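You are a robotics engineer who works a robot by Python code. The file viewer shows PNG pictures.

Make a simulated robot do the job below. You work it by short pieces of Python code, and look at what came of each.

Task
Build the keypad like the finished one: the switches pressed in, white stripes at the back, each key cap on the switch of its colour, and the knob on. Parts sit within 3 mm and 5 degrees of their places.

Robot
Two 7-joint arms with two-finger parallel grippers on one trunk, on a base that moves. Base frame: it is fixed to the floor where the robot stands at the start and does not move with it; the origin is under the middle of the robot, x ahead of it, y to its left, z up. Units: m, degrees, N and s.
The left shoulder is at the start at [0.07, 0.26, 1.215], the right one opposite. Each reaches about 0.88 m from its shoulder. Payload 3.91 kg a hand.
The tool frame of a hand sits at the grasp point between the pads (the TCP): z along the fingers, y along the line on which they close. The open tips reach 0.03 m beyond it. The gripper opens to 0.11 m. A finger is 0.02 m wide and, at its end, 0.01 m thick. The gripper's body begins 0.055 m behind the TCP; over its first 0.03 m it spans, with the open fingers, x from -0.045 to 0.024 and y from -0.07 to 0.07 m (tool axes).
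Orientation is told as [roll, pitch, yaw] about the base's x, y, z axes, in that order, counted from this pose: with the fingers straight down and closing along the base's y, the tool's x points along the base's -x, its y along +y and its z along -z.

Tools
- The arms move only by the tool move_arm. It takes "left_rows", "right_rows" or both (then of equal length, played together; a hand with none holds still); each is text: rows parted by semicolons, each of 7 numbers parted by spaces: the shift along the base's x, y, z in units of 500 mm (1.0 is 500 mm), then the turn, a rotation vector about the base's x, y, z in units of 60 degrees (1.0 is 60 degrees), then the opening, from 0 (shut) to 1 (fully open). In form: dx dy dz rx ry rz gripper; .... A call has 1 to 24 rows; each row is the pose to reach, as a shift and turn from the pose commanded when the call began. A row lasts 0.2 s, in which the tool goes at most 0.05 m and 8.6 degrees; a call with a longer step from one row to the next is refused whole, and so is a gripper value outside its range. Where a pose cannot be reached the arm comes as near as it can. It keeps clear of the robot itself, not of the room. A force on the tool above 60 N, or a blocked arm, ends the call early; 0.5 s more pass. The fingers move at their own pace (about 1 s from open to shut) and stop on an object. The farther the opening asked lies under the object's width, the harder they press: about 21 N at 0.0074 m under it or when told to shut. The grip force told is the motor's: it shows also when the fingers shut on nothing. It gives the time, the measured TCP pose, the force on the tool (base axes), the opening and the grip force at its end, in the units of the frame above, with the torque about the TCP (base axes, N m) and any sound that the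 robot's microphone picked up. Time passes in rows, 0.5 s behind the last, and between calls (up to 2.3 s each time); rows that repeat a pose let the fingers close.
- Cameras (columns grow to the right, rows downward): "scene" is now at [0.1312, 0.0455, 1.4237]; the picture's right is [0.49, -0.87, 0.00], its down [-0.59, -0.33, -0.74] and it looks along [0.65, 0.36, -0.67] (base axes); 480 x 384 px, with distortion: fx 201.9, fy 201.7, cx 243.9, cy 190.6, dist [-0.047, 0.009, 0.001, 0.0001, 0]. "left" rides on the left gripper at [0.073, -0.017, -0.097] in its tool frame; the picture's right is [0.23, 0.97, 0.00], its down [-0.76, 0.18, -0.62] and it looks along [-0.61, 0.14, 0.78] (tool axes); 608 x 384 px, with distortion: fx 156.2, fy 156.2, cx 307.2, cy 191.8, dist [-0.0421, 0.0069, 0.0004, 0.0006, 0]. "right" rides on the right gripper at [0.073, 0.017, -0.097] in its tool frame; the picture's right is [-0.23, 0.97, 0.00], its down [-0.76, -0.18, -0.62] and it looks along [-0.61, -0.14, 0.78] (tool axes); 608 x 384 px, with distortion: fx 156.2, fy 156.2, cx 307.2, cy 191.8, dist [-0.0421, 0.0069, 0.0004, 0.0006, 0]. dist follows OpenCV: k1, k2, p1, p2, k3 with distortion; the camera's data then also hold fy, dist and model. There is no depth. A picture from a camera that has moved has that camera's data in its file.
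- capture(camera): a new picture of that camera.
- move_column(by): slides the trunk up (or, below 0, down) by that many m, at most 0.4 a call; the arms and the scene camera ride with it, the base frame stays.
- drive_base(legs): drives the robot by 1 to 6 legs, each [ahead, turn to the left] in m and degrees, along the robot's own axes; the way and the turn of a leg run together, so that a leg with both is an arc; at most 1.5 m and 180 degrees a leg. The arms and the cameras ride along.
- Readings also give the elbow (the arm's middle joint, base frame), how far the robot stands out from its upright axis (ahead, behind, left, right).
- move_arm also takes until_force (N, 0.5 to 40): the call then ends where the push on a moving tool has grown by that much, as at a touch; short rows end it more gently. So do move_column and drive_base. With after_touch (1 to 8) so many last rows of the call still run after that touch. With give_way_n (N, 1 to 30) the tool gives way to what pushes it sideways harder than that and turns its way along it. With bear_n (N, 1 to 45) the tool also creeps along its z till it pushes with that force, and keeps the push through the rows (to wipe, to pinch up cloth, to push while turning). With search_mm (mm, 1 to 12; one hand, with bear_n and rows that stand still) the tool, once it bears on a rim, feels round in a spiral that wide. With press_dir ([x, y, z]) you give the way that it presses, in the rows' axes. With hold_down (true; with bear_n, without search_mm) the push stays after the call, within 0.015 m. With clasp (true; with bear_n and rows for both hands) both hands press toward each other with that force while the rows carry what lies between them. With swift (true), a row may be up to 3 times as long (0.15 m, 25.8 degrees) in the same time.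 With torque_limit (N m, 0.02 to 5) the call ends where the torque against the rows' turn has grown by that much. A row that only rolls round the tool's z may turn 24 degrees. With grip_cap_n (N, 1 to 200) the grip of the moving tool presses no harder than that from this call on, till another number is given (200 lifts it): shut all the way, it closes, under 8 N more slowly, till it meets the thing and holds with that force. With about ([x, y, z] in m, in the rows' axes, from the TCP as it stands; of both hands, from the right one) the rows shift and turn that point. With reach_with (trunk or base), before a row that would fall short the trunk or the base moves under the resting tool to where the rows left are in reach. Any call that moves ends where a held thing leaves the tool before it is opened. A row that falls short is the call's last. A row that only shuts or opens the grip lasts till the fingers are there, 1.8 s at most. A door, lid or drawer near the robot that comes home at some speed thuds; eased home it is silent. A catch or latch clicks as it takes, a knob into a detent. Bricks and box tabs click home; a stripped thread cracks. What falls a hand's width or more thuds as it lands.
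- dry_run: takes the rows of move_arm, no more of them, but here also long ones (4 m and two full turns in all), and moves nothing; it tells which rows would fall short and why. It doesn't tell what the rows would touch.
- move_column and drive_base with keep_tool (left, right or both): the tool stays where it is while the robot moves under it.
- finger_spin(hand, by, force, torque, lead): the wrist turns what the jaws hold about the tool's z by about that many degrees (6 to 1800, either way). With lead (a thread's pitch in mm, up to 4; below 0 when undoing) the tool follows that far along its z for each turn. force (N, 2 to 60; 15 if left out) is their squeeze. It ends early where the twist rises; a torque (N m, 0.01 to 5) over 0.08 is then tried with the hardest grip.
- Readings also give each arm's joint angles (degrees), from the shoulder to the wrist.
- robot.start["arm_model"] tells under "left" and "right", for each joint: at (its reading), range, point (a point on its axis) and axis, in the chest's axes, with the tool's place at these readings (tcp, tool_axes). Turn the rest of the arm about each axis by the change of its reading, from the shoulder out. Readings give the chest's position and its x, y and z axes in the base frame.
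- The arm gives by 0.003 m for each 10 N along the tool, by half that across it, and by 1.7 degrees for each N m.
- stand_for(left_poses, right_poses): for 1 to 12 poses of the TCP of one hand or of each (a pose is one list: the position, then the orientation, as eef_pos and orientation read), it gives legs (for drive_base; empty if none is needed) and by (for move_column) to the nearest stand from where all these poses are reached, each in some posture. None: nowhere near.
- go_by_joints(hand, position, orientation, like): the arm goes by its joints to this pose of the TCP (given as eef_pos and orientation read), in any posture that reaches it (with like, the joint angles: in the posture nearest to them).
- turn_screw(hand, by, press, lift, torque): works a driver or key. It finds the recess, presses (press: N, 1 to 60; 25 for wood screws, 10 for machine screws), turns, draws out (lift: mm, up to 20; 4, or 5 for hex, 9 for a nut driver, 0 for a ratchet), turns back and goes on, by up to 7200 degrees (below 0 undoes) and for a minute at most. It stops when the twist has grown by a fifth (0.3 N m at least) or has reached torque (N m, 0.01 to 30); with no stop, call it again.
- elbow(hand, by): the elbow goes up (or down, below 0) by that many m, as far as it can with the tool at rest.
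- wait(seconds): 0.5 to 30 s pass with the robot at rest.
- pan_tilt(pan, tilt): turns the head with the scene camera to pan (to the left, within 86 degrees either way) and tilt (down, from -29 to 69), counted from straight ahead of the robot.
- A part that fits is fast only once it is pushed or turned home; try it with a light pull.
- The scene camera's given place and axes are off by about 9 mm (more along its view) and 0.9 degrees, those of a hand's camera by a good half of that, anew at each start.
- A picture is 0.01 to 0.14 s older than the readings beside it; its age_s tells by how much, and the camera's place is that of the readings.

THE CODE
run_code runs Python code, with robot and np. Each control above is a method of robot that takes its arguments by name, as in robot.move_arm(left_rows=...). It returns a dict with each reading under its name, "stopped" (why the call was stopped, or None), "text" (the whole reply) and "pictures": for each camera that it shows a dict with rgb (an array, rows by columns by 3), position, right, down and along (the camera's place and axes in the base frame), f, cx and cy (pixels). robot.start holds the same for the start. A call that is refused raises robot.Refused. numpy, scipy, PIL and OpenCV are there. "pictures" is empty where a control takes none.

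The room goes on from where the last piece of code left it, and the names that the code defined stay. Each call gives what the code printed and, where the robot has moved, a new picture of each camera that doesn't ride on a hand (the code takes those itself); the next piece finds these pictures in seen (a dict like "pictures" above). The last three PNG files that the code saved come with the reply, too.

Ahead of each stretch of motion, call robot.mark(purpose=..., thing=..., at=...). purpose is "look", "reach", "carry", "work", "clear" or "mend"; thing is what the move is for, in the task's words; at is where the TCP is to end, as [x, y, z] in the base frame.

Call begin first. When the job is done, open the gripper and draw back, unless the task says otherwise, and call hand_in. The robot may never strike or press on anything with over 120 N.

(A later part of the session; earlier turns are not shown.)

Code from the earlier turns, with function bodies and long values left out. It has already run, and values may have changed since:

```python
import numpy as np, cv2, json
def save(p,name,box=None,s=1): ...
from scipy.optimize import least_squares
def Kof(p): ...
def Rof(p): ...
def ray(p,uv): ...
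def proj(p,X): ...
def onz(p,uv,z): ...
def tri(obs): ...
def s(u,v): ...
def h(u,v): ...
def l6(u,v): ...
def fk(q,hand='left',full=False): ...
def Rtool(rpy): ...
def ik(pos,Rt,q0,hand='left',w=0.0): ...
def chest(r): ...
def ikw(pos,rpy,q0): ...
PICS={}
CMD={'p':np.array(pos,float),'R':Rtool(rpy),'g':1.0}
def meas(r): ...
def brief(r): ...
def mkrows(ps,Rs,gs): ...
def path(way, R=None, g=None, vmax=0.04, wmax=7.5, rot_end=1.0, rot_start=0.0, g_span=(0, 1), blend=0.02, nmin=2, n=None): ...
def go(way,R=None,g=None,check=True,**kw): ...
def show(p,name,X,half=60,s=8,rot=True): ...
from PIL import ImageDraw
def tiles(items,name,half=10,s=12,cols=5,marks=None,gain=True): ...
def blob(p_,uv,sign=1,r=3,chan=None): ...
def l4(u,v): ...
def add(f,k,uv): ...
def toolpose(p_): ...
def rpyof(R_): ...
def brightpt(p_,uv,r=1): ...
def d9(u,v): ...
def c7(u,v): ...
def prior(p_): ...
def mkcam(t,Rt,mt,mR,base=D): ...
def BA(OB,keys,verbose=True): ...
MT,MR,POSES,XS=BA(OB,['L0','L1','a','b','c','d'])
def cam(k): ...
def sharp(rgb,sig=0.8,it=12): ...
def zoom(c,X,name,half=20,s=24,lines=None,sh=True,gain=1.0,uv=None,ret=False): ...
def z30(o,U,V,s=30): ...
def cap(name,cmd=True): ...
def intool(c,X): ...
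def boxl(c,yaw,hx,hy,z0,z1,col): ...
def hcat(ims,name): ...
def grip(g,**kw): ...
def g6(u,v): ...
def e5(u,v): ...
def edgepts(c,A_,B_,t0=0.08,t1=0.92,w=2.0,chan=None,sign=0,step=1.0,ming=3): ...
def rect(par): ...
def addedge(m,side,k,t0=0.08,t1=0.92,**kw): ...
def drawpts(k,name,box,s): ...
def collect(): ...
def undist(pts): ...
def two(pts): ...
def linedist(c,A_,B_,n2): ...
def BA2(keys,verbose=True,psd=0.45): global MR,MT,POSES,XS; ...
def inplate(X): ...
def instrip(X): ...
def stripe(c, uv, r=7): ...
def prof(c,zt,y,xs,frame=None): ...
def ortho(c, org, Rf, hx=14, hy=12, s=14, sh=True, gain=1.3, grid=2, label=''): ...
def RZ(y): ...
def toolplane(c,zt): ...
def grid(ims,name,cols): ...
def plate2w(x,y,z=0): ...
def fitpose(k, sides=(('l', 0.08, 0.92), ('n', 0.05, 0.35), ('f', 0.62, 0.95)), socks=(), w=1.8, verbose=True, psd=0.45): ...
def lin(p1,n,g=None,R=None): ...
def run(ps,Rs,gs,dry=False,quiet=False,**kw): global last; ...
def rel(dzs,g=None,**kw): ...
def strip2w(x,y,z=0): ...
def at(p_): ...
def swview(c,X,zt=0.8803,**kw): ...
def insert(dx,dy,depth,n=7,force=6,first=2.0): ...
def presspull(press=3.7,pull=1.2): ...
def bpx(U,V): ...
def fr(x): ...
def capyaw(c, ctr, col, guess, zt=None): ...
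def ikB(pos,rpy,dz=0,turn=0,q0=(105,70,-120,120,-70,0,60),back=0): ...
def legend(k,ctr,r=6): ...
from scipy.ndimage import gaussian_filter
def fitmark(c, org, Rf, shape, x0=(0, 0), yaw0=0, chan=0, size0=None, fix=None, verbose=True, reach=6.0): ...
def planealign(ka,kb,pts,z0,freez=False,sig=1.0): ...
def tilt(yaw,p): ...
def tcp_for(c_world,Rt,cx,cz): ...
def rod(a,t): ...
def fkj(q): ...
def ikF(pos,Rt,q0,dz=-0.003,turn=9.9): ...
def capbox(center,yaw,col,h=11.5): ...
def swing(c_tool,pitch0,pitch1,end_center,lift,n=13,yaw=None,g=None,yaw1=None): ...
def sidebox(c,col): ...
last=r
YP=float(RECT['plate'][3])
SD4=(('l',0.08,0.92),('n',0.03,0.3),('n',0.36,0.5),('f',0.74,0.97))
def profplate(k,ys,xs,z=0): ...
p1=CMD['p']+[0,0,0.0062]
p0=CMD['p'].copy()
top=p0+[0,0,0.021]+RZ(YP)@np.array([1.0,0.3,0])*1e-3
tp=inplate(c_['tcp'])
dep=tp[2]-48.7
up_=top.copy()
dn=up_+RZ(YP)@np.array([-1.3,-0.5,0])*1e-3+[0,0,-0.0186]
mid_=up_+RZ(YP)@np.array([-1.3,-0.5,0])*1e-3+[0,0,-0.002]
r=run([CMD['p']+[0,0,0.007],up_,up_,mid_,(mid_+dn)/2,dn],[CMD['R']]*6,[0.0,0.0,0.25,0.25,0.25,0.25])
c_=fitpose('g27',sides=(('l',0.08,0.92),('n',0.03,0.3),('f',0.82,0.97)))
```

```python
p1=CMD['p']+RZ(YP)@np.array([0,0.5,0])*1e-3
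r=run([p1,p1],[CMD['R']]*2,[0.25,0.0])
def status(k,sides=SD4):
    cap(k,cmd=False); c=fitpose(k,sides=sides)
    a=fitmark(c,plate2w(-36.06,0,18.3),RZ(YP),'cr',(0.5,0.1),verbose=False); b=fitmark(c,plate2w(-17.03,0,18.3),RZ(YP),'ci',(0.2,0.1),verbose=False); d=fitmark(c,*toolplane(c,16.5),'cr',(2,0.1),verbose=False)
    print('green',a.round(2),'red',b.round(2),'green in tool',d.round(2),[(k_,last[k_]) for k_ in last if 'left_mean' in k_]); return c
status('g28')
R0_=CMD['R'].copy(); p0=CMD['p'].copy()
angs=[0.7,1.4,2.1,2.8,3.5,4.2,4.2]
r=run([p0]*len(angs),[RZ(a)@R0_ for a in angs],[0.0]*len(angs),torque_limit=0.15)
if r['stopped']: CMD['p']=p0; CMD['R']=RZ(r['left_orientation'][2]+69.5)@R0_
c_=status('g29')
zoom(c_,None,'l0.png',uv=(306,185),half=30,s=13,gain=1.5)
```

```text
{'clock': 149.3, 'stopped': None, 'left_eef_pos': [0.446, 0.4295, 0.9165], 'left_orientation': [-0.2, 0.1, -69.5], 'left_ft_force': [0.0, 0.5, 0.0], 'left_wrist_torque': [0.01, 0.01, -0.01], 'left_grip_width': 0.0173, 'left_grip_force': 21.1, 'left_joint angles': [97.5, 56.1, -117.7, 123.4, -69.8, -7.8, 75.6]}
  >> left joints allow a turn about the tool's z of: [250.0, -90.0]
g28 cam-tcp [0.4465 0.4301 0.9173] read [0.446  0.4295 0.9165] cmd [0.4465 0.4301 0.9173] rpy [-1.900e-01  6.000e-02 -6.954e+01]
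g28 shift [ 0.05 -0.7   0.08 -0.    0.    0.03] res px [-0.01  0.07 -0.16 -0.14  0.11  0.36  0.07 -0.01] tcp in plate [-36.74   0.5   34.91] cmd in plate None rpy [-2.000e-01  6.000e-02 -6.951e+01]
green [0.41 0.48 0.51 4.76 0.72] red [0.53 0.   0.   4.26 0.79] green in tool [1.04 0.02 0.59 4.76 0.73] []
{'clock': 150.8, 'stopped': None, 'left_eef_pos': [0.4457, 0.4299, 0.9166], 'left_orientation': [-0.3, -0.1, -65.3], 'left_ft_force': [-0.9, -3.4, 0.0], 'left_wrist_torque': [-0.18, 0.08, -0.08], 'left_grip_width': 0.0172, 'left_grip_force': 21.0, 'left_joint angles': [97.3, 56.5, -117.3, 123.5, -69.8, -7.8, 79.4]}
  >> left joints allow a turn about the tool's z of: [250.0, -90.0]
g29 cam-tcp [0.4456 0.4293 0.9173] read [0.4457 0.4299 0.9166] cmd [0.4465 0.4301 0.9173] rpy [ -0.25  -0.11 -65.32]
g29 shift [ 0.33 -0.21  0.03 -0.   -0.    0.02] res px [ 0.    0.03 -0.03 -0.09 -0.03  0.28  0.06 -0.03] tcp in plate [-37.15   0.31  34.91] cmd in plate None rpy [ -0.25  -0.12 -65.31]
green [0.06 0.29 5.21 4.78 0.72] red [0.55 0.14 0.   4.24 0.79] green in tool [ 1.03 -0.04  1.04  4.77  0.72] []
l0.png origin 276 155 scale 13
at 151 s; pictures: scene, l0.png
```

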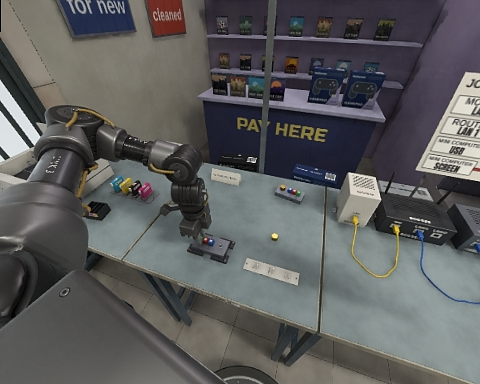

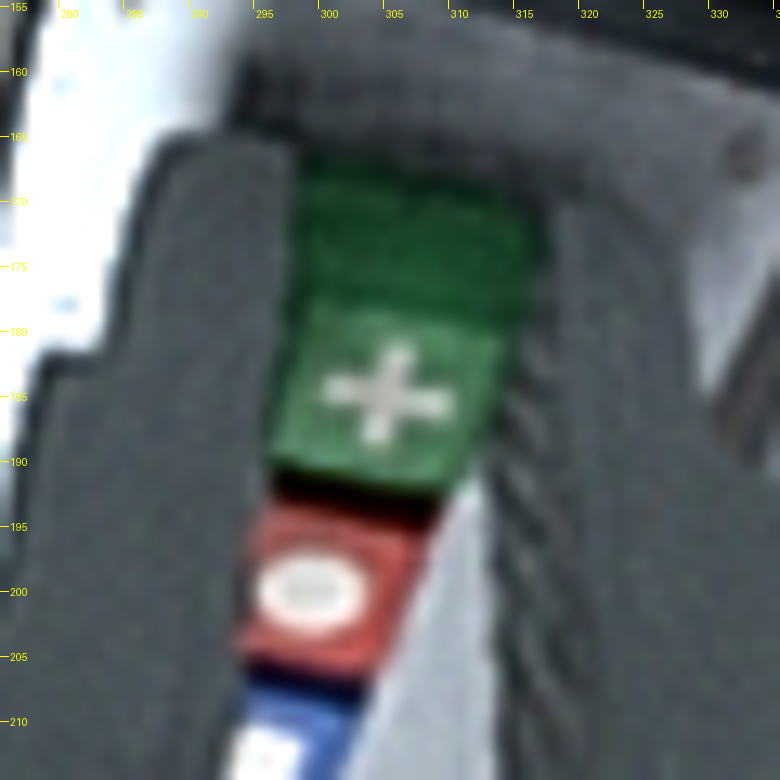

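```python
R1_=CMD['R'].copy(); angs=[0.5,1.0,1.5,1.5,1.5]
r=run([p0]*len(angs),[RZ(a)@R1_ for a in angs],[0.0]*len(angs),torque_limit=0.14)
if r['stopped']: CMD['p']=p0; CMD['R']=RZ(r['left_orientation'][2]+69.5)@R0_
c_=status('g30')
```

```text
{'clock': 151.9, 'stopped': None, 'left_eef_pos': [0.446, 0.4299, 0.9174], 'left_orientation': [0.1, -0.1, -63.9], 'left_ft_force': [1.5, -2.7, 0.1], 'left_wrist_torque': [-0.06, -0.05, -0.05], 'left_grip_width': 0.0172, 'left_grip_force': 21.2, 'left_joint angles': [97.2, 56.6, -117.2, 123.7, -69.9, -8.2, 80.9]}
  >> left joints allow a turn about the tool's z of: [250.0, -90.0]
g30 cam-tcp [0.4446 0.4302 0.9172] read [0.446  0.4299 0.9174] cmd [0.4465 0.4301 0.9173] rpy [ 4.000e-02 -1.500e-01 -6.395e+01]
g30 shift [ 0.45 -0.62 -0.16 -0.    0.    0.03] res px [-0.02  0.09 -0.05 -0.07  0.06  0.32  0.17 -0.03] tcp in plate [-37.27   0.12  35.04] cmd in plate None rpy [ 4.000e-02 -1.600e-01 -6.392e+01]
green [0.02 0.23 5.84 4.8  0.72] red [0.46 0.18 0.   4.24 0.82] green in tool [ 1.01 -0.04  0.24  4.78  0.72] [('left_mean force', [1.29, -2.49, 0.19])]
at 152 s; pictures: scene
```

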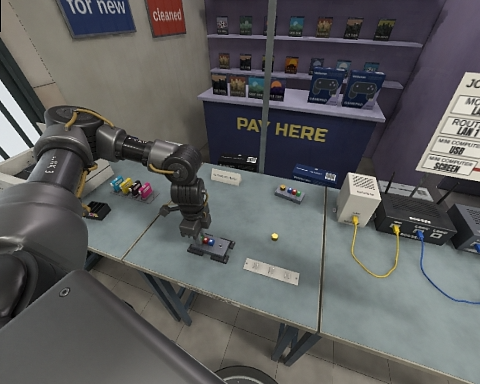

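```python
fy=RZ(YP)@np.array([0,-1.0,0])
ps=[p0+fy*d*1e-3 for d in (0.8,1.6,2.3,3.0,3.5,3.5,3.5)]
r=run(ps,[CMD['R']]*7,[0.0]*7)
c_=status('g31'); print('force along front',-np.array(r['left_ft_force'])@fy)
zoom(c_,None,'l0.png',uv=(306,185),half=30,s=13,gain=1.5)
```

```text
{'clock': 153.4, 'stopped': None, 'left_eef_pos': [0.4438, 0.4288, 0.917], 'left_orientation': [0.3, -0.1, -63.8], 'left_ft_force': [4.6, -0.1, 0.4], 'left_wrist_torque': [0.0, -0.13, -0.06], 'left_grip_width': 0.0172, 'left_grip_force': 21.1, 'left_joint angles': [97.2, 56.7, -117.2, 124.3, -70.0, -8.7, 81.5]}
  >> left joints allow a turn about the tool's z of: [250.0, -90.0]
g31 cam-tcp [0.445  0.4293 0.9166] read [0.4438 0.4288 0.917 ] cmd [0.4432 0.4289 0.9173] rpy [  0.32  -0.11 -63.85]
g31 shift [ 0.86  0.02  0.17  0.   -0.01  0.01] res px [ 0.03 -0.01 -0.04 -0.06 -0.04  0.26  0.14 -0.16] tcp in plate [-37.09  -0.49  34.88] cmd in plate None rpy [  0.33  -0.11 -63.85]
green [ 0.07 -0.29  5.47  4.76  0.73] red [ 0.54  0.11 -0.    4.29  0.76] green in tool [ 1.02 -0.02 -0.02  4.76  0.73] [('left_mean force', [3.48, 0.13, -0.22])]
force along front 4.270588007702478
l0.png origin 276 155 scale 13
at 153 s; pictures: scene, l0.png
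```

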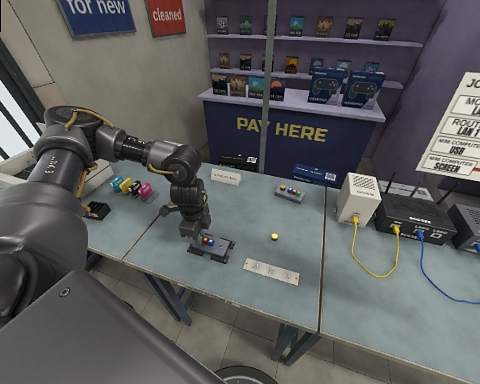

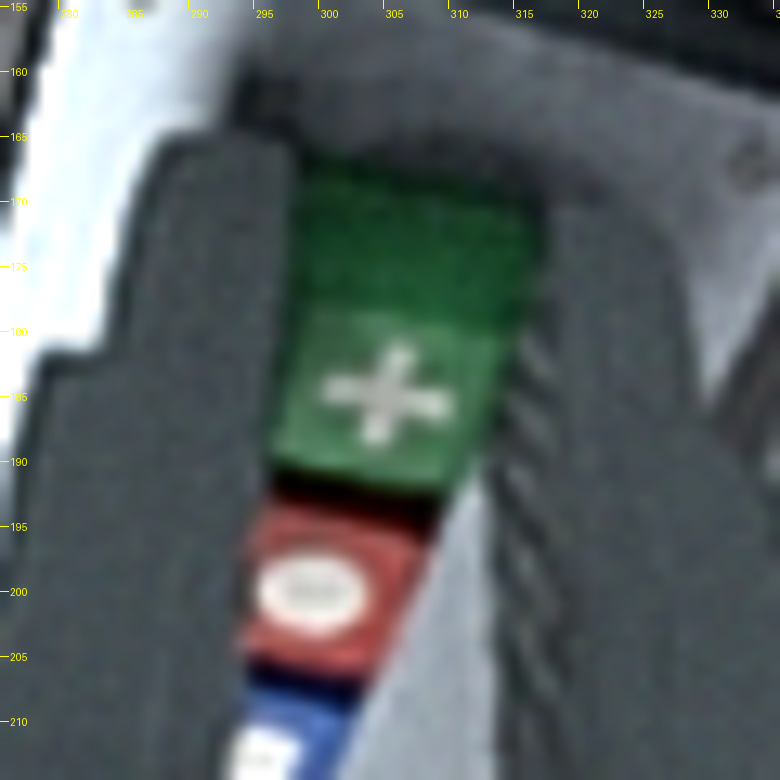

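```python
import inspect
c=cap('m0',cmd=False)
from PIL import Image
im=PICS['m0']['rgb']
print(im.shape)
Image.fromarray(im).resize((1216,768),Image.BICUBIC).save('m0.png')
s=robot.capture(camera='scene')['pictures']['scene']
Image.fromarray(s['rgb']).resize((1200,960),Image.BICUBIC).save('s0.png')
print(list(PICS.keys()))
```

```text
m0 cam-tcp [0.445  0.4293 0.9166] read [0.4438 0.4288 0.917 ] cmd [0.4432 0.4289 0.9173] rpy [  0.32  -0.11 -63.85]
(384, 608, 3)
['a', 'b', 'c', 'd', 'L0', 'L1', 'e', 'f', 'g', 'h', 'i', 'j', 'k', 'l', 'm', 'n', 'o', 'p', 'q', 'r', 's', 't', 'u', 'w', 'v', 'x', 'y', 'z', 'z2', 'f1', 'f2', 'f3', 'f4', 'f5', 'f6', 'f7', 'f8', 'f9', 'f10', 'f11', 'f12', 'f13', 'b1', 'b2', 'b3', 'b4', 'b5', 'r0', 'r1', 'r2', 'r3', 'r4', 'r5', 'r6', 'r7', 'g1', 'g2', 'g3', 'g4', 'g5', 'g6', 'g7', 'g8', 'g9', 'g10', 'g11', 'g12', 'g13', 'g14', 'g15', 'g16', 'g17', 'g18', 'g19', 'g20', 'g21', 'g22', 'g23', 'g24', 'g25', 'g26', 'g27', 'g28', 'g29', 'g30', 'g31', 'm0']
at 153 s; pictures: m0.png, s0.png
```

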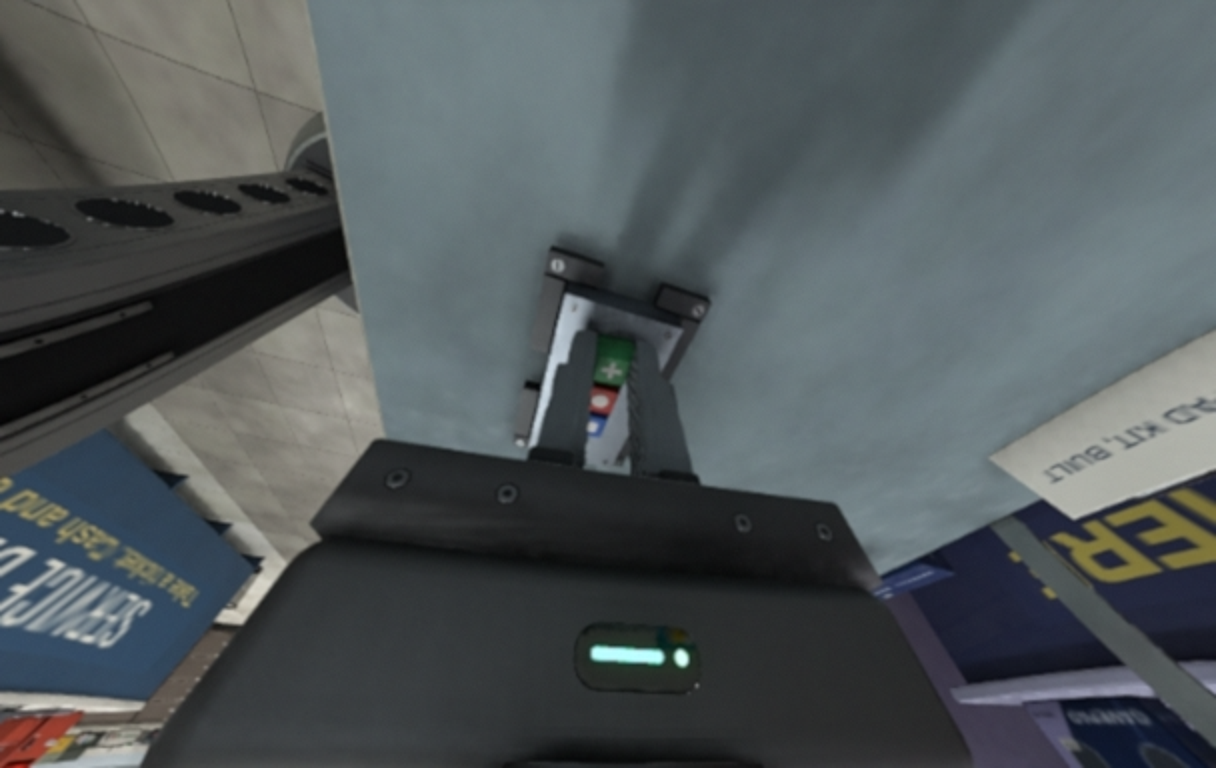

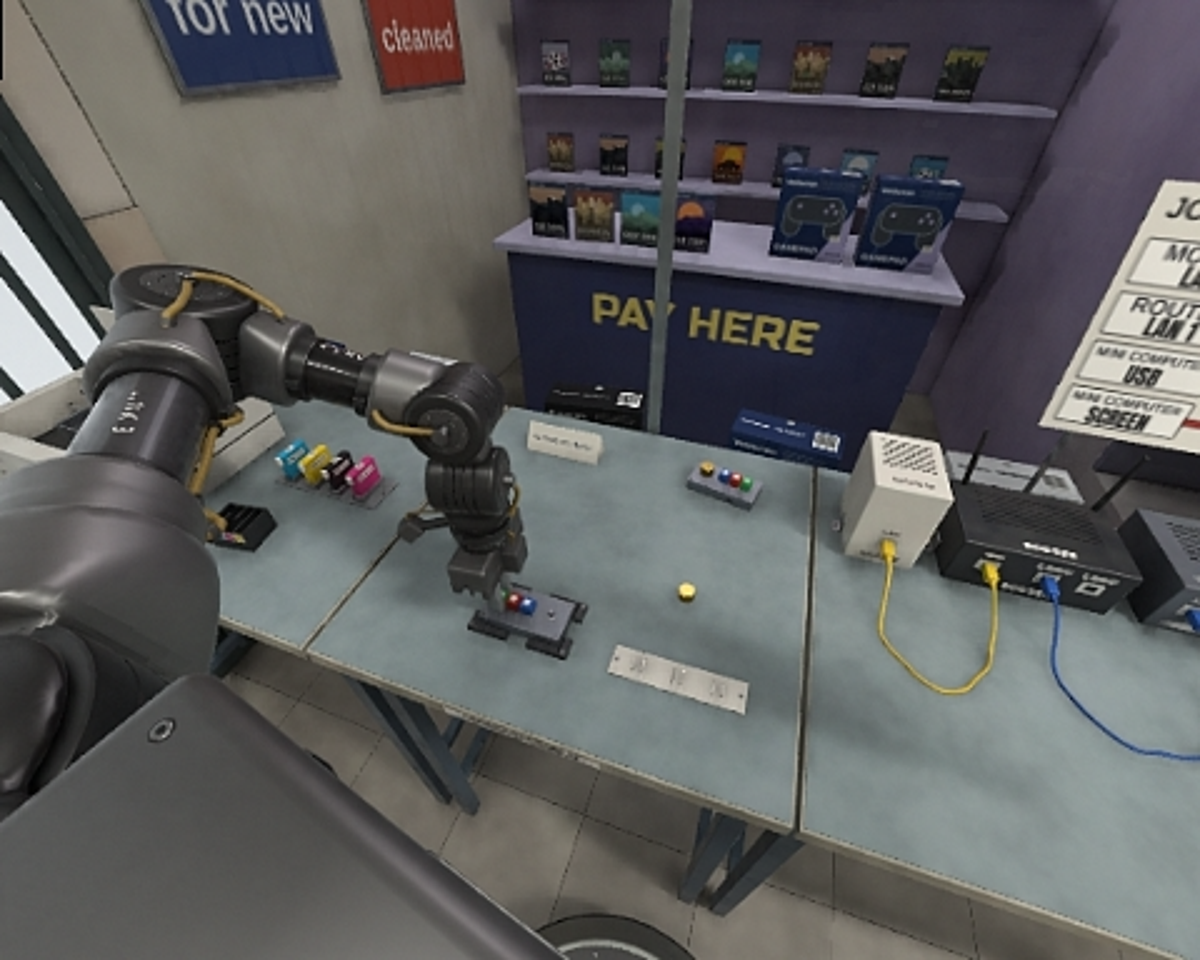

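```python
ims=[]
for k in ['g28','g29','g30','g31','m0']:
    print(k,PICS[k]['tcp'],PICS[k]['rpy'],PICS[k]['w'])
    try:
        c=fitpose(k,sides=SD4)
        a=fitmark(c,plate2w(-36.06,0,18.3),RZ(YP),'cr',(0.5,0.1),verbose=False); b=fitmark(c,plate2w(-17.03,0,18.3),RZ(YP),'ci',(0.2,0.1),verbose=False); d=fitmark(c,*toolplane(c,16.5),'cr',(2,0.1),verbose=False)
        print('  green',a.round(2),'red',b.round(2),'green in tool',d.round(2))
    except Exception as e: print(e); c=cam(k)
    ims.append(zoom(c,plate2w(-36,0,10),None,half=30,s=8,ret=True,gain=1.5))
W=sum(i.width for i in ims[:3]); o=Image.new('RGB',(W,960))
for i,im in enumerate(ims): o.paste(im,((i%3)*480,(i//3)*480))
o.save('cmp.png')
```

```text
g28 [0.446  0.4295 0.9165] [ -0.2   0.1 -69.5] 0.0173
g28 shift [ 0.05 -0.7   0.08 -0.    0.    0.03] res px [-0.01  0.07 -0.16 -0.14  0.11  0.36  0.07 -0.01] tcp in plate [-36.74   0.5   34.91] cmd in plate None rpy [-2.000e-01  6.000e-02 -6.951e+01]
  green [0.41 0.48 0.51 4.76 0.72] red [0.53 0.   0.   4.26 0.79] green in tool [1.04 0.02 0.59 4.76 0.73]
g29 [0.4457 0.4299 0.9166] [ -0.3  -0.1 -65.3] 0.0172
g29 shift [ 0.33 -0.21  0.03 -0.   -0.    0.02] res px [ 0.    0.03 -0.03 -0.09 -0.03  0.28  0.06 -0.03] tcp in plate [-37.15   0.31  34.91] cmd in plate None rpy [ -0.25  -0.12 -65.31]
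  green [0.06 0.29 5.21 4.78 0.72] red [0.55 0.14 0.   4.24 0.79] green in tool [ 1.03 -0.04  1.04  4.77  0.72]
g30 [0.446  0.4299 0.9174] [  0.1  -0.1 -63.9] 0.0172
g30 shift [ 0.45 -0.62 -0.16 -0.    0.    0.03] res px [-0.02  0.09 -0.05 -0.07  0.06  0.32  0.17 -0.03] tcp in plate [-37.27   0.12  35.04] cmd in plate None rpy [ 4.000e-02 -1.600e-01 -6.392e+01]
  green [0.02 0.23 5.84 4.8  0.72] red [0.46 0.18 0.   4.24 0.82] green in tool [ 1.01 -0.04  0.24  4.78  0.72]
g31 [0.4438 0.4288 0.917 ] [  0.3  -0.1 -63.8] 0.0172
g31 shift [ 0.86  0.02  0.17  0.   -0.01  0.01] res px [ 0.03 -0.01 -0.04 -0.06 -0.04  0.26  0.14 -0.16] tcp in plate [-37.09  -0.49  34.88] cmd in plate None rpy [  0.33  -0.11 -63.85]
  green [ 0.07 -0.29  5.47  4.76  0.73] red [ 0.54  0.11 -0.    4.29  0.76] green in tool [ 1.02 -0.02 -0.02  4.76  0.73]
m0 [0.4438 0.4288 0.917 ] [  0.3  -0.1 -63.8] 0.0172
m0 shift [ 0.85  0.05  0.23  0.   -0.01  0.01] res px [ 0.03 -0.01 -0.04 -0.06 -0.04  0.22  0.09 -0.14] tcp in plate [-37.13  -0.48  34.94] cmd in plate None rpy [  0.33  -0.11 -63.85]
  green [ 0.07 -0.29  5.69  4.8   0.73] red [ 0.6   0.14 -0.    4.28  0.76] green in tool [ 1.02 -0.03  0.22  4.79  0.73]
at 153 s; pictures: cmp.png
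```

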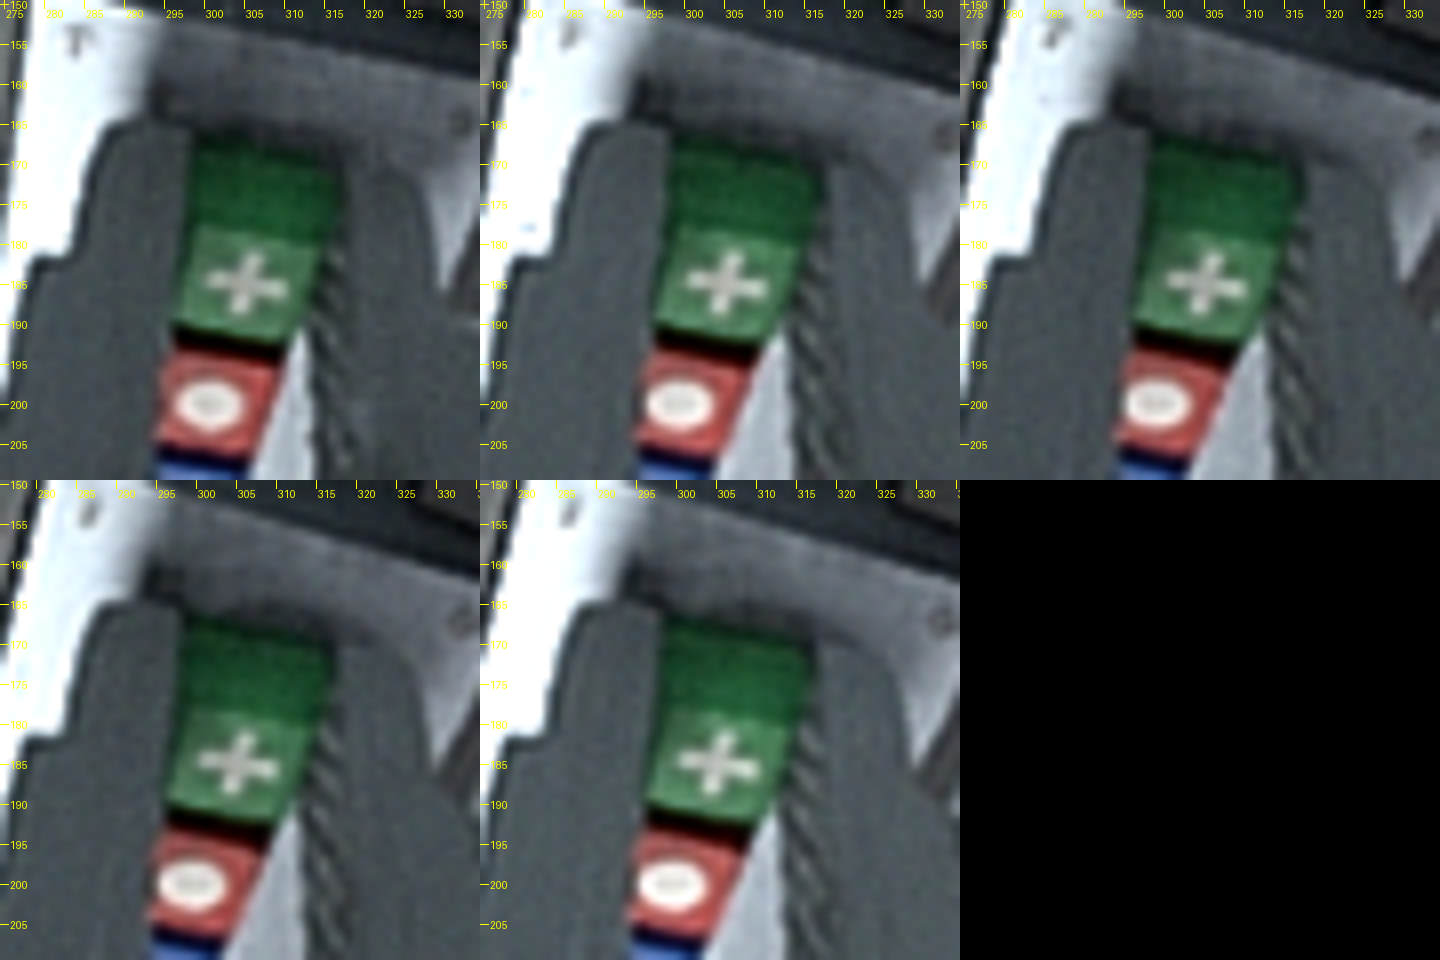

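```python
robot.mark(purpose='mend',thing='green key cap',at=[0.440,0.428,0.9173])
pA=CMD['p'].copy(); RA=CMD['R'].copy()
n=4
ps=[pA+fy*3.0e-3*(i+1)/n for i in range(n)]; Rs=[RZ(1.6*(i+1)/n)@RA for i in range(n)]
r=run(ps+[ps[-1]]*2,Rs+[Rs[-1]]*2,[0]*(n+2))
print(r['left_ft_force'],r['left_mean force'],r['left_wrist_torque'],r['left_grip_width'])
c=status('m1')
zoom(c,plate2w(-36,0,10),'z.png',half=36,s=10,gain=1.5)
```

```text
{'clock': 154.7, 'stopped': None, 'left_eef_pos': [0.4448, 0.4298, 0.9184], 'left_orientation': [0.7, -0.1, -62.0], 'left_ft_force': [8.8, 1.3, 0.9], 'left_wrist_torque': [0.07, -0.3, -0.11], 'left_grip_width': 0.0172, 'left_grip_force': 21.4, 'left_joint angles': [97.2, 56.8, -117.0, 124.9, -70.2, -9.3, 83.8]}
  >> left joints allow a turn about the tool's z of: [250.0, -80.0]
[8.8, 1.3, 0.9] [7.92, 1.72, 0.45] [0.07, -0.3, -0.11] 0.0172
m1 cam-tcp [0.4447 0.4281 0.9171] read [0.4448 0.4298 0.9184] cmd [0.4404 0.4278 0.9173] rpy [  0.69  -0.09 -62.09]
m1 shift [ 0.25 -0.12 -0.89 -0.    0.01  0.04] res px [-0.12  0.14 -0.04 -0.04  0.09  0.3   0.2   0.04] tcp in plate [-36.96  -0.81  34.79] cmd in plate None rpy [  0.68  -0.09 -62.06]
green [ 0.14 -0.51  7.26  4.81  0.73] red [ 0.34 -0.15 -0.    4.14  0.85] green in tool [ 1.04 -0.03  0.16  4.8   0.73] [('left_mean force', [7.92, 1.72, 0.45])]
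z.png origin 270 144 scale 10
at 155 s; pictures: scene, z.png
```

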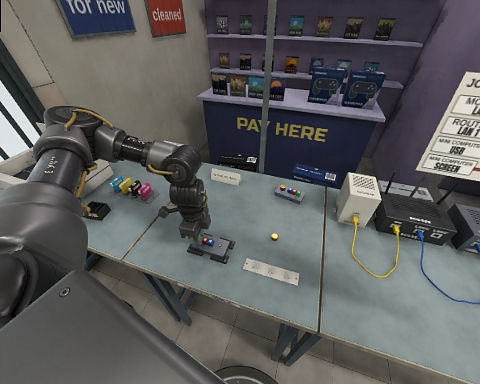

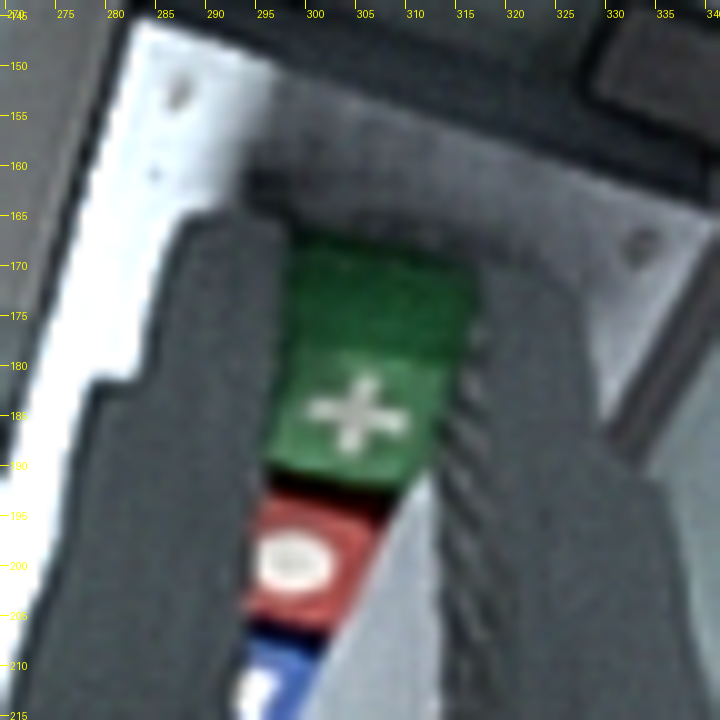

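```python
ims=[]
for i in range(8,32):
    k='g%d'%i; p=PICS[k]
    c=cam(k)
    try:
        a=fitmark(c,plate2w(-36.06,0,18.3),RZ(YP),'cr',(0.5,0.1),verbose=False)
    except Exception as e: a=np.zeros(5)
    t=POSES[k][0] if k in POSES else toolpose(p)[0]
    print(k,p.get('clock'),'tcp',inplate(t),p['rpy'],p['w'],a.round(2))
    im=zoom(c,plate2w(-36,0,10),None,half=30,s=4,ret=True,gain=1.5); ImageDraw.Draw(im).text((100,220),k,fill='cyan'); ims.append(im)
grid(ims,'cmp.png',6)
```

```text
g8 None tcp [-37.07  -0.12  38.4 ] [  0.1   0.2 -69.5] 0.0172 [ 1.06  0.05 -0.03  4.75  0.64]
g9 None tcp [-37.31   0.04  37.42] [  0.2   0.2 -69.5] 0.0172 [ 0.17  0.11 -0.28  4.75  0.65]
g10 None tcp [-3.737e+01  3.000e-02  3.749e+01] [  0.1   0.  -69.5] 0.0172 [0.25 0.01 0.05 4.81 0.68]
g11 None tcp [-37.45   0.08  37.64] [  0.1   0.1 -69.5] 0.0172 [ 0.21  0.09 -0.13  4.78  0.69]
g12 None tcp [-37.32  -0.16  41.06] [  0.2   0.2 -69.5] 0.0172 [ 2.73  0.35 -0.24  4.86  0.67]
g13 None tcp [-3.724e+01 -3.000e-02  3.705e+01] [  0.3   0.2 -69.4] 0.0172 [-0.01 -0.05 -0.27  4.72  0.69]
g14 None tcp [-36.98  -0.07  38.33] [  0.1   0.2 -69.5] 0.0172 [ 1.15  0.01 -0.36  4.78  0.68]
g15 None tcp [-37.57   0.32  46.24] [  0.1   0.1 -69.5] 0.0172 [ 6.1   1.53 -0.17  5.11  0.68]
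g16 None tcp [-37.45  -0.07  37.35] [  0.1   0.2 -69.5] 0.0172 [-0.01 -0.08 -0.1   4.76  0.67]
g17 None tcp [-37.1   -0.27  36.78] [  0.4   0.2 -69.4] 0.0172 [-0.05 -0.28 -0.34  4.69  0.67]
g18 None tcp [-37.36  -0.17  37.17] [  0.2   0.1 -69.3] 0.0172 [ 0.02 -0.16  0.03  4.73  0.66]
g19 None tcp [-37.44  -0.    38.59] [  0.1   0.2 -69.4] 0.0172 [ 0.91  0.12 -0.24  4.77  0.69]
g20 None tcp [-36.73  -0.48  61.79] [  0.1   0.1 -69.3] 0.0172 [  3.45  -2.3  -44.24  69.12   7.23]
g21 None tcp [-37.71  -0.27  46.08] [  0.1   0.2 -69.4] 0.0172 [  5.84   0.9  -90.09   5.03   0.65]
g22 None tcp [-37.     0.12  37.13] [  0.2   0.2 -69.4] 0.0172 [ 0.3   0.12 -0.04  4.76  0.67]
g23 None tcp [-3.674e+01 -3.000e-02  3.328e+01] [  0.4   0.3 -69.5] 0.0175 [0.01 0.04 0.48 4.65 0.73]
g24 None tcp [-38.26  -0.32  32.68] [  0.2   0.2 -69.5] 0.0242 [ 0.11  0.1  -0.38  4.66  0.59]
g25 None tcp [-36.71   0.61  53.63] [  0.2   0.2 -69.5] 0.0001 [-0.5  -2.63  0.12  1.11  2.51]
g26 None tcp [-36.2    0.67  47.47] [  0.6   0.3 -69.5] 0.0001 [  5.01   2.39 -22.24   7.22   0.88]
g27 None tcp [-38.04  -0.66  35.1 ] [ -0.2   0.1 -69.5] 0.0282 [ 0.69 -0.03 -0.43  4.67  0.67]
g28 None tcp [-36.74   0.5   34.91] [ -0.2   0.1 -69.5] 0.0173 [0.41 0.48 0.51 4.76 0.72]
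g29 None tcp [-37.15   0.31  34.91] [ -0.3  -0.1 -65.3] 0.0172 [0.06 0.29 5.21 4.78 0.72]
g30 None tcp [-37.27   0.12  35.04] [  0.1  -0.1 -63.9] 0.0172 [0.02 0.23 5.84 4.8  0.72]
g31 None tcp [-37.09  -0.49  34.88] [  0.3  -0.1 -63.8] 0.0172 [ 0.07 -0.29  5.47  4.76  0.73]
at 155 s; pictures: cmp.png
```

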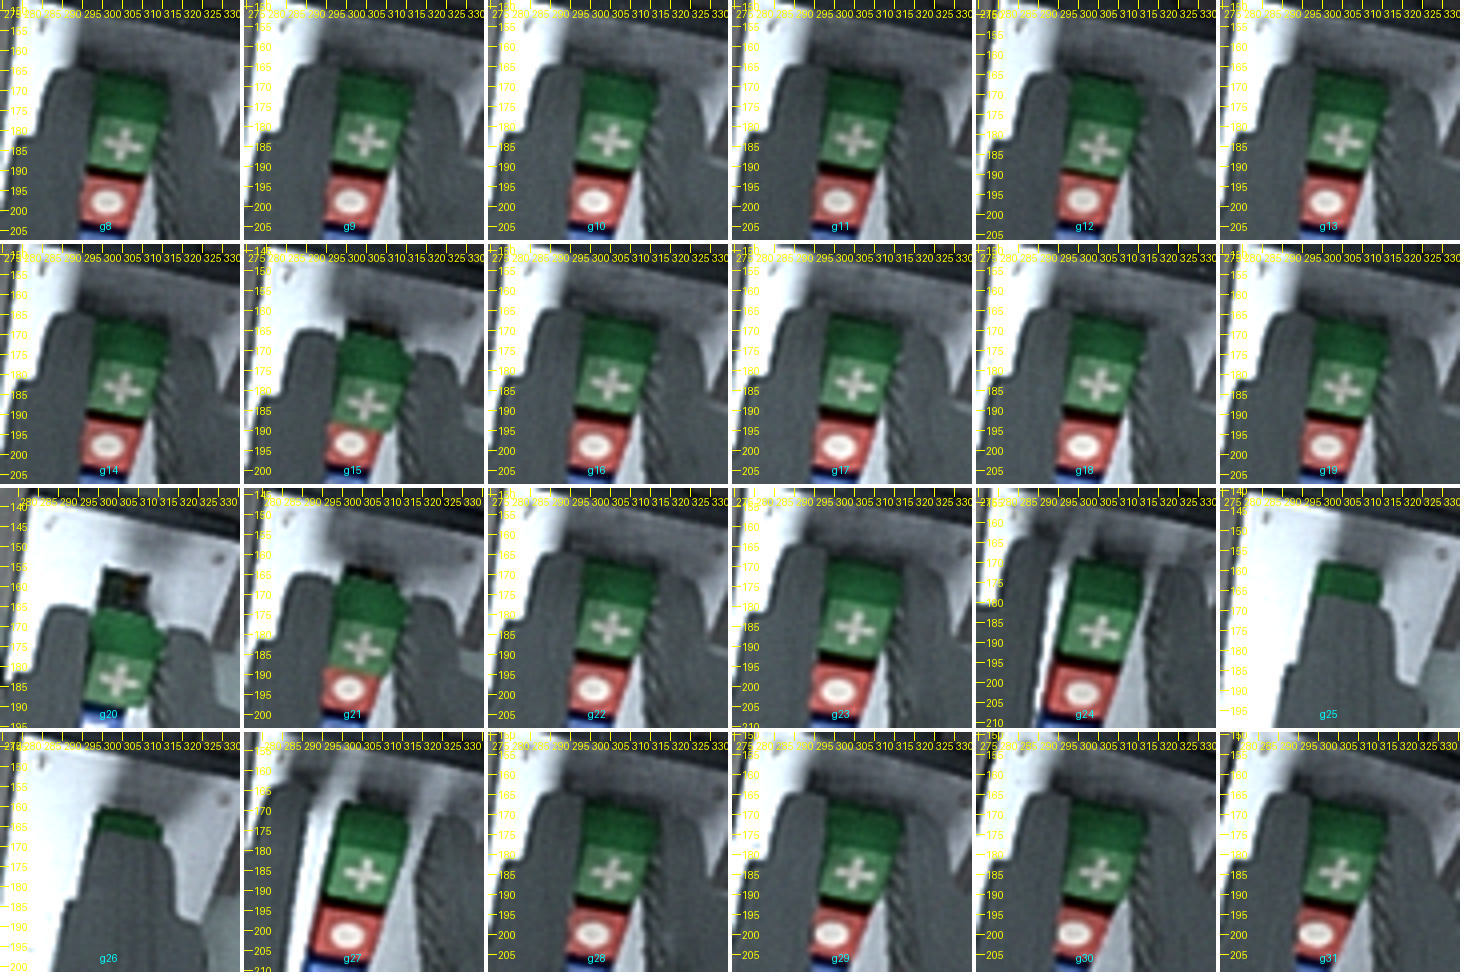

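```python
pA=CMD['p'].copy(); RA=CMD['R'].copy(); n=4
ps=[pA+fy*4.5e-3*(i+1)/n for i in range(n)]
r=run(ps+[ps[-1]]*2,[RA]*(n+2),[0]*(n+2))
print(r['left_mean force'],r['left_wrist_torque'])
c=status('m2')
pW=CMD['p'].copy()
zoom(c,plate2w(-36,0,10),'z.png',half=36,s=10,gain=1.5)
```

```text
{'clock': 156.0, 'stopped': None, 'left_eef_pos': [0.4419, 0.428, 0.9195], 'left_orientation': [1.4, -0.1, -61.9], 'left_ft_force': [13.6, 5.9, 4.5], 'left_wrist_torque': [0.23, -0.49, -0.12], 'left_grip_width': 0.0172, 'left_grip_force': 20.9, 'left_joint angles': [97.3, 57.0, -117.0, 126.1, -70.4, -10.2, 84.8]}
  >> left joints allow a turn about the tool's z of: [250.0, -80.0]
[13.69, 5.83, 4.07] [0.23, -0.49, -0.12]
m2 cam-tcp [0.4421 0.4279 0.9179] read [0.4419 0.428  0.9195] cmd [0.4362 0.4263 0.9173] rpy [  1.45  -0.08 -62.01]
m2 shift [ 2.19 -0.08 -3.03 -0.01  0.01  0.06] res px [-0.37  0.53 -0.01  0.05  0.1   0.33  0.23  0.11] tcp in plate [-36.36  -1.91  33.58] cmd in plate None rpy [  1.44  -0.09 -61.95]
green [-0.28 -1.91  6.36  4.67  0.75] red [-0.41 -1.39 -0.    4.18  0.89] green in tool [ 0.85 -0.21 -0.51  4.68  0.74] [('left_mean force', [13.69, 5.83, 4.07])]
z.png origin 271 144 scale 10
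at 156 s; pictures: scene, z.png
```

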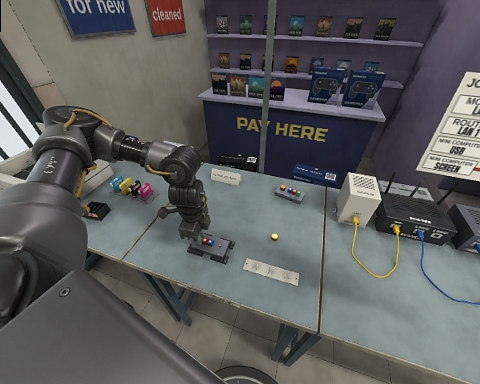

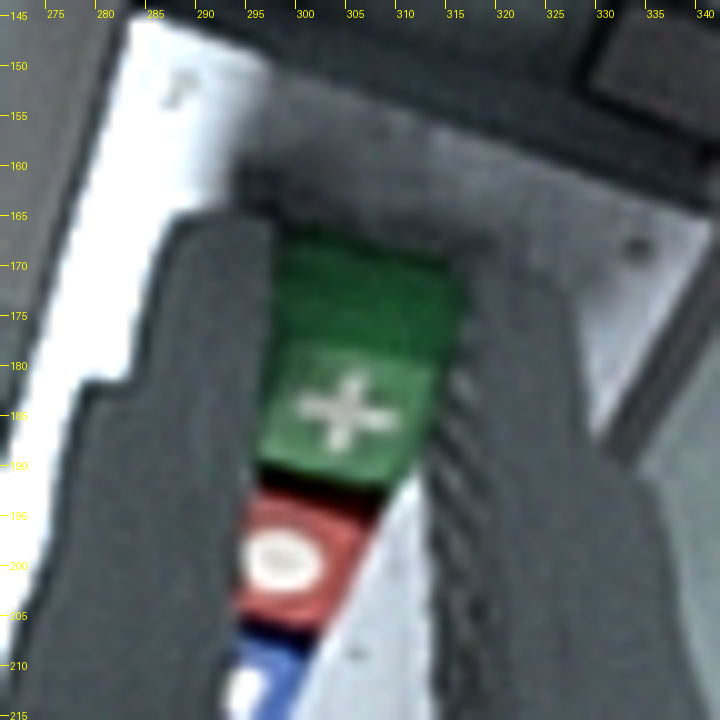

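```python
ims=[]
for k in ['g28','m0','m1','m2']:
    ims.append(zoom(cam(k),None,None,half=56,s=6,ret=True,gain=1.6,uv=(306,176)))
grid(ims,'cmp.png',2)
s=robot.capture(camera='scene')['pictures']['scene']
Image.fromarray(s['rgb']).crop((170,215,250,275)).resize((1120,840),Image.BICUBIC).save('s0.png')
```

```text
at 156 s; pictures: cmp.png, s0.png
```

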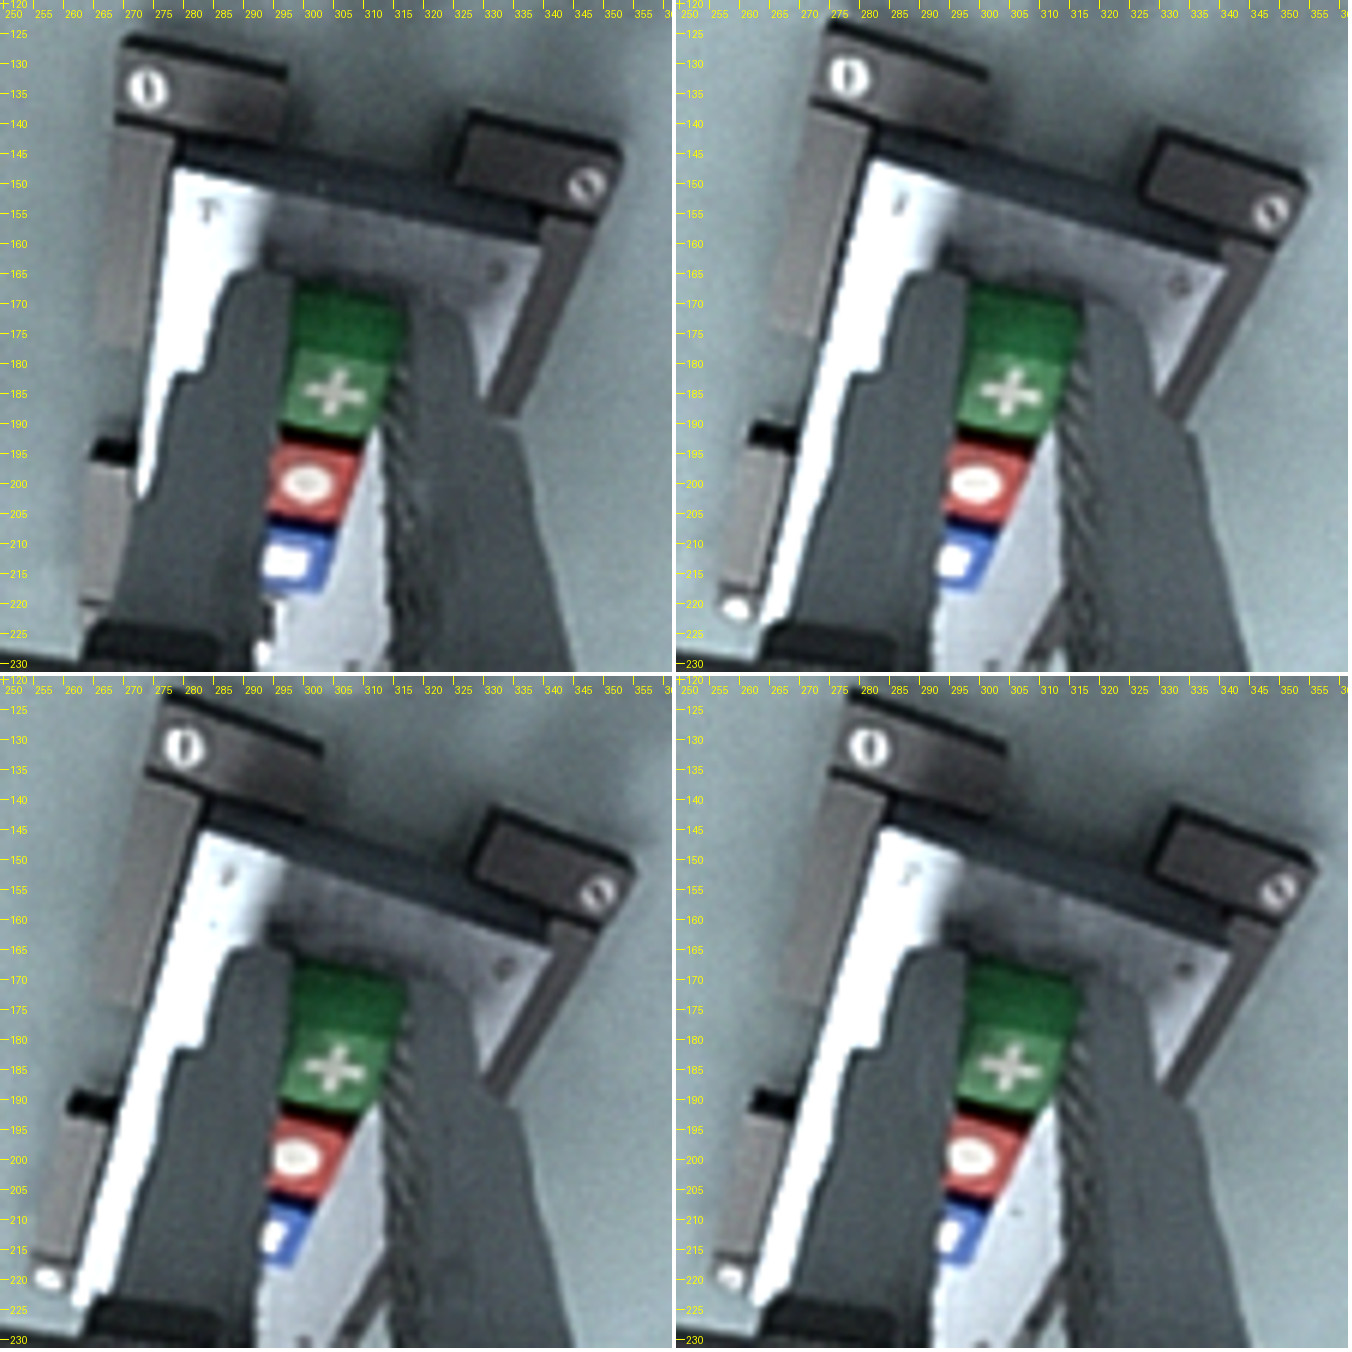

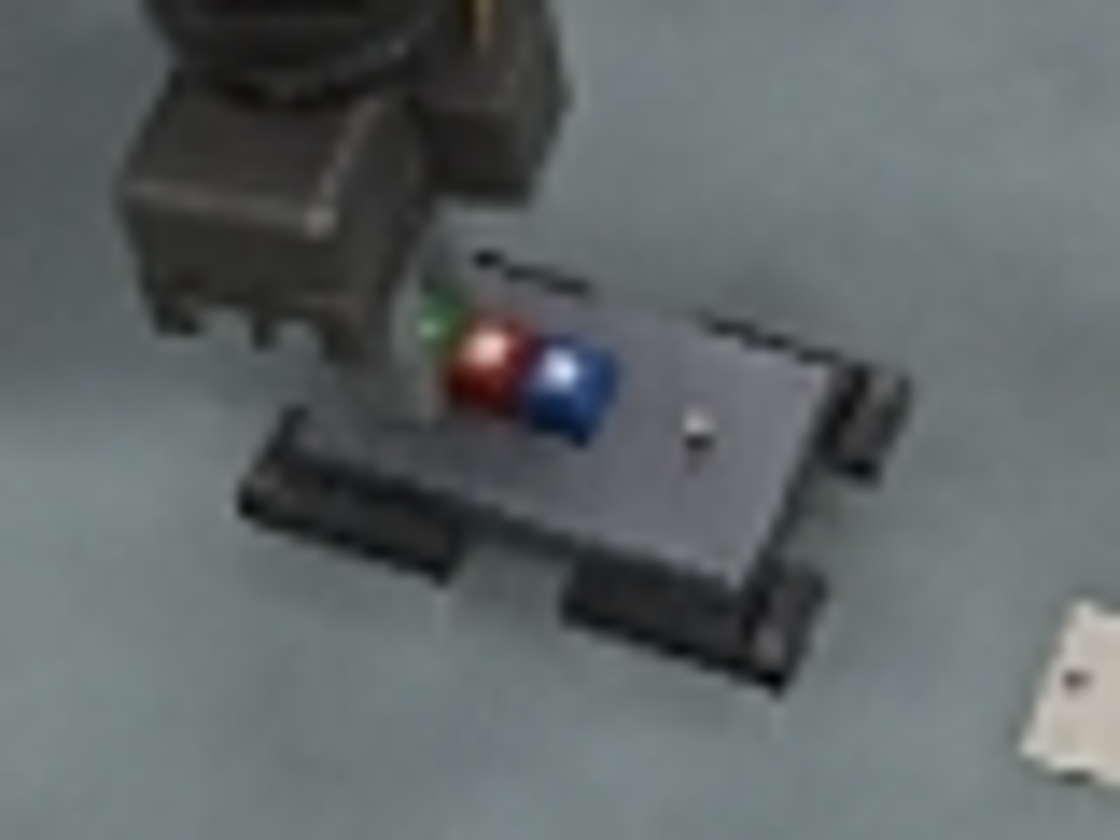

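```python
from scipy.ndimage import map_coordinates
def gray(k): return gaussian_filter(PICS[k]['rgb'].astype(float)@np.array([.299,.587,.114]),0.6)
def track(k0,k1,uv,h=4,d0=(0,0)):
    A,B=gray(k0),gray(k1); g=np.arange(-h,h+1); U,V=np.meshgrid(uv[0]+g,uv[1]+g)
    a=map_coordinates(A,[V,U],order=3).ravel()
    def res(d):
        b=map_coordinates(B,[V+d[1],U+d[0]],order=3).ravel(); M=np.c_[b,np.ones_like(b)]; return M@np.linalg.lstsq(M,a,rcond=None)[0]-a
    r=least_squares(res,np.array(d0,float)+1e-3,diff_step=None); return r.x
F={'screwFL':(280,131.5),'screwBL':(349,155.5),'screwFR':(258,220),'clampcornerFL':(303,131),'clampcornerBL':(332,142),'plateFL':(283,145),'plateBL':(342,164.5),'pscrewB':(334,168),'red':(299,200),'green':(305,185),'frontedge':(270,200)}
for n_,uv in F.items(): print(n_,track('m1','m2',uv).round(2),track('m1','m0',uv,d0=(0,0)).round(2))
print()
F2={'screwFL':(274,134),'screwBL':(347,150),'plateFL':(279,148),'plateBL':(340,160),'red':(301,198),'green':(305,183)}
ims=[]
for k in ['g8','g9','g10','g11','g12','g13']:
    print(k,PICS[k]['tcp'],toolpose(PICS[k])[0].round(4),PICS[k]['cmd'][0].round(4) if PICS[k].get('cmd') else None,{n_:track('g9',k,uv).round(2).tolist() for n_,uv in F2.items()})
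    ims.append(zoom(cam(k),None,None,half=56,s=4,ret=True,gain=1.6,uv=(306,176)))
grid(ims,'cmp.png',3)
```

```text
screwFL [ 1.54 -0.02] [-1.8   0.82]
screwBL [ 0.76 -0.32] [-0.58 -0.92]
screwFR [ 0.57 -0.38] [1.82 0.8 ]
clampcornerFL [ 1.08 -0.09] [-1.56  0.29]
clampcornerBL [ 0.89 -0.38] [-1.06 -0.73]
plateFL [ 0.79 -0.56] [-0.93  0.8 ]
plateBL [0.63 0.6 ] [-0.28 -0.95]
pscrewB [0.74 0.41] [-0.3  -0.93]
red [-0.18 -0.15] [0.5  0.31]
green [-0.16 -0.18] [ 0.   -0.06]
frontedge [ 0.54 -0.75] [ 1.24 -1.65]

g8 [0.4451 0.4279 0.9208] [0.4452 0.43   0.92  ] None {'screwFL': [0.52, -0.44], 'screwBL': [0.08, -0.54], 'plateFL': [0.53, -0.49], 'plateBL': [0.13, -0.53], 'red': [0.1, -0.98], 'green': [-0.01, -0.0]}
g9 [0.445  0.4301 0.9201] [0.4447 0.4295 0.9188] None {'screwFL': [-0.0, -0.0], 'screwBL': [0.0, 0.0], 'plateFL': [0.0, 0.0], 'plateBL': [-0.0, -0.0], 'red': [0.0, 0.0], 'green': [0.0, 0.0]}
g10 [0.4449 0.4305 0.9202] [0.4456 0.4292 0.9195] None {'screwFL': [0.1, 0.1], 'screwBL': [0.14, 0.15], 'plateFL': [0.13, -0.1], 'plateBL': [0.1, 0.03], 'red': [0.06, -0.12], 'green': [-0.01, -0.01]}
g11 [0.445  0.4307 0.9202] [0.4453 0.43   0.9201] None {'screwFL': [0.09, -0.07], 'screwBL': [-0.09, -0.13], 'plateFL': [0.13, -0.12], 'plateBL': [-0.04, 0.17], 'red': [-0.1, -0.06], 'green': [-0.03, 0.0]}
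g12 [0.4458 0.4297 0.9239] [0.4447 0.4292 0.9228] None {'screwFL': [0.57, -0.94], 'screwBL': [-0.96, -1.31], 'plateFL': [1.11, -1.45], 'plateBL': [-0.44, -1.44], 'red': [0.14, -2.46], 'green': [-0.06, -0.0]}
g13 [0.4446 0.4299 0.9194] [0.446  0.4297 0.9192] None {'screwFL': [-0.38, 0.22], 'screwBL': [-0.25, 0.16], 'plateFL': [0.16, 0.01], 'plateBL': [-0.05, 0.34], 'red': [-0.04, 0.11], 'green': [-0.04, -0.01]}
at 156 s; pictures: cmp.png
```

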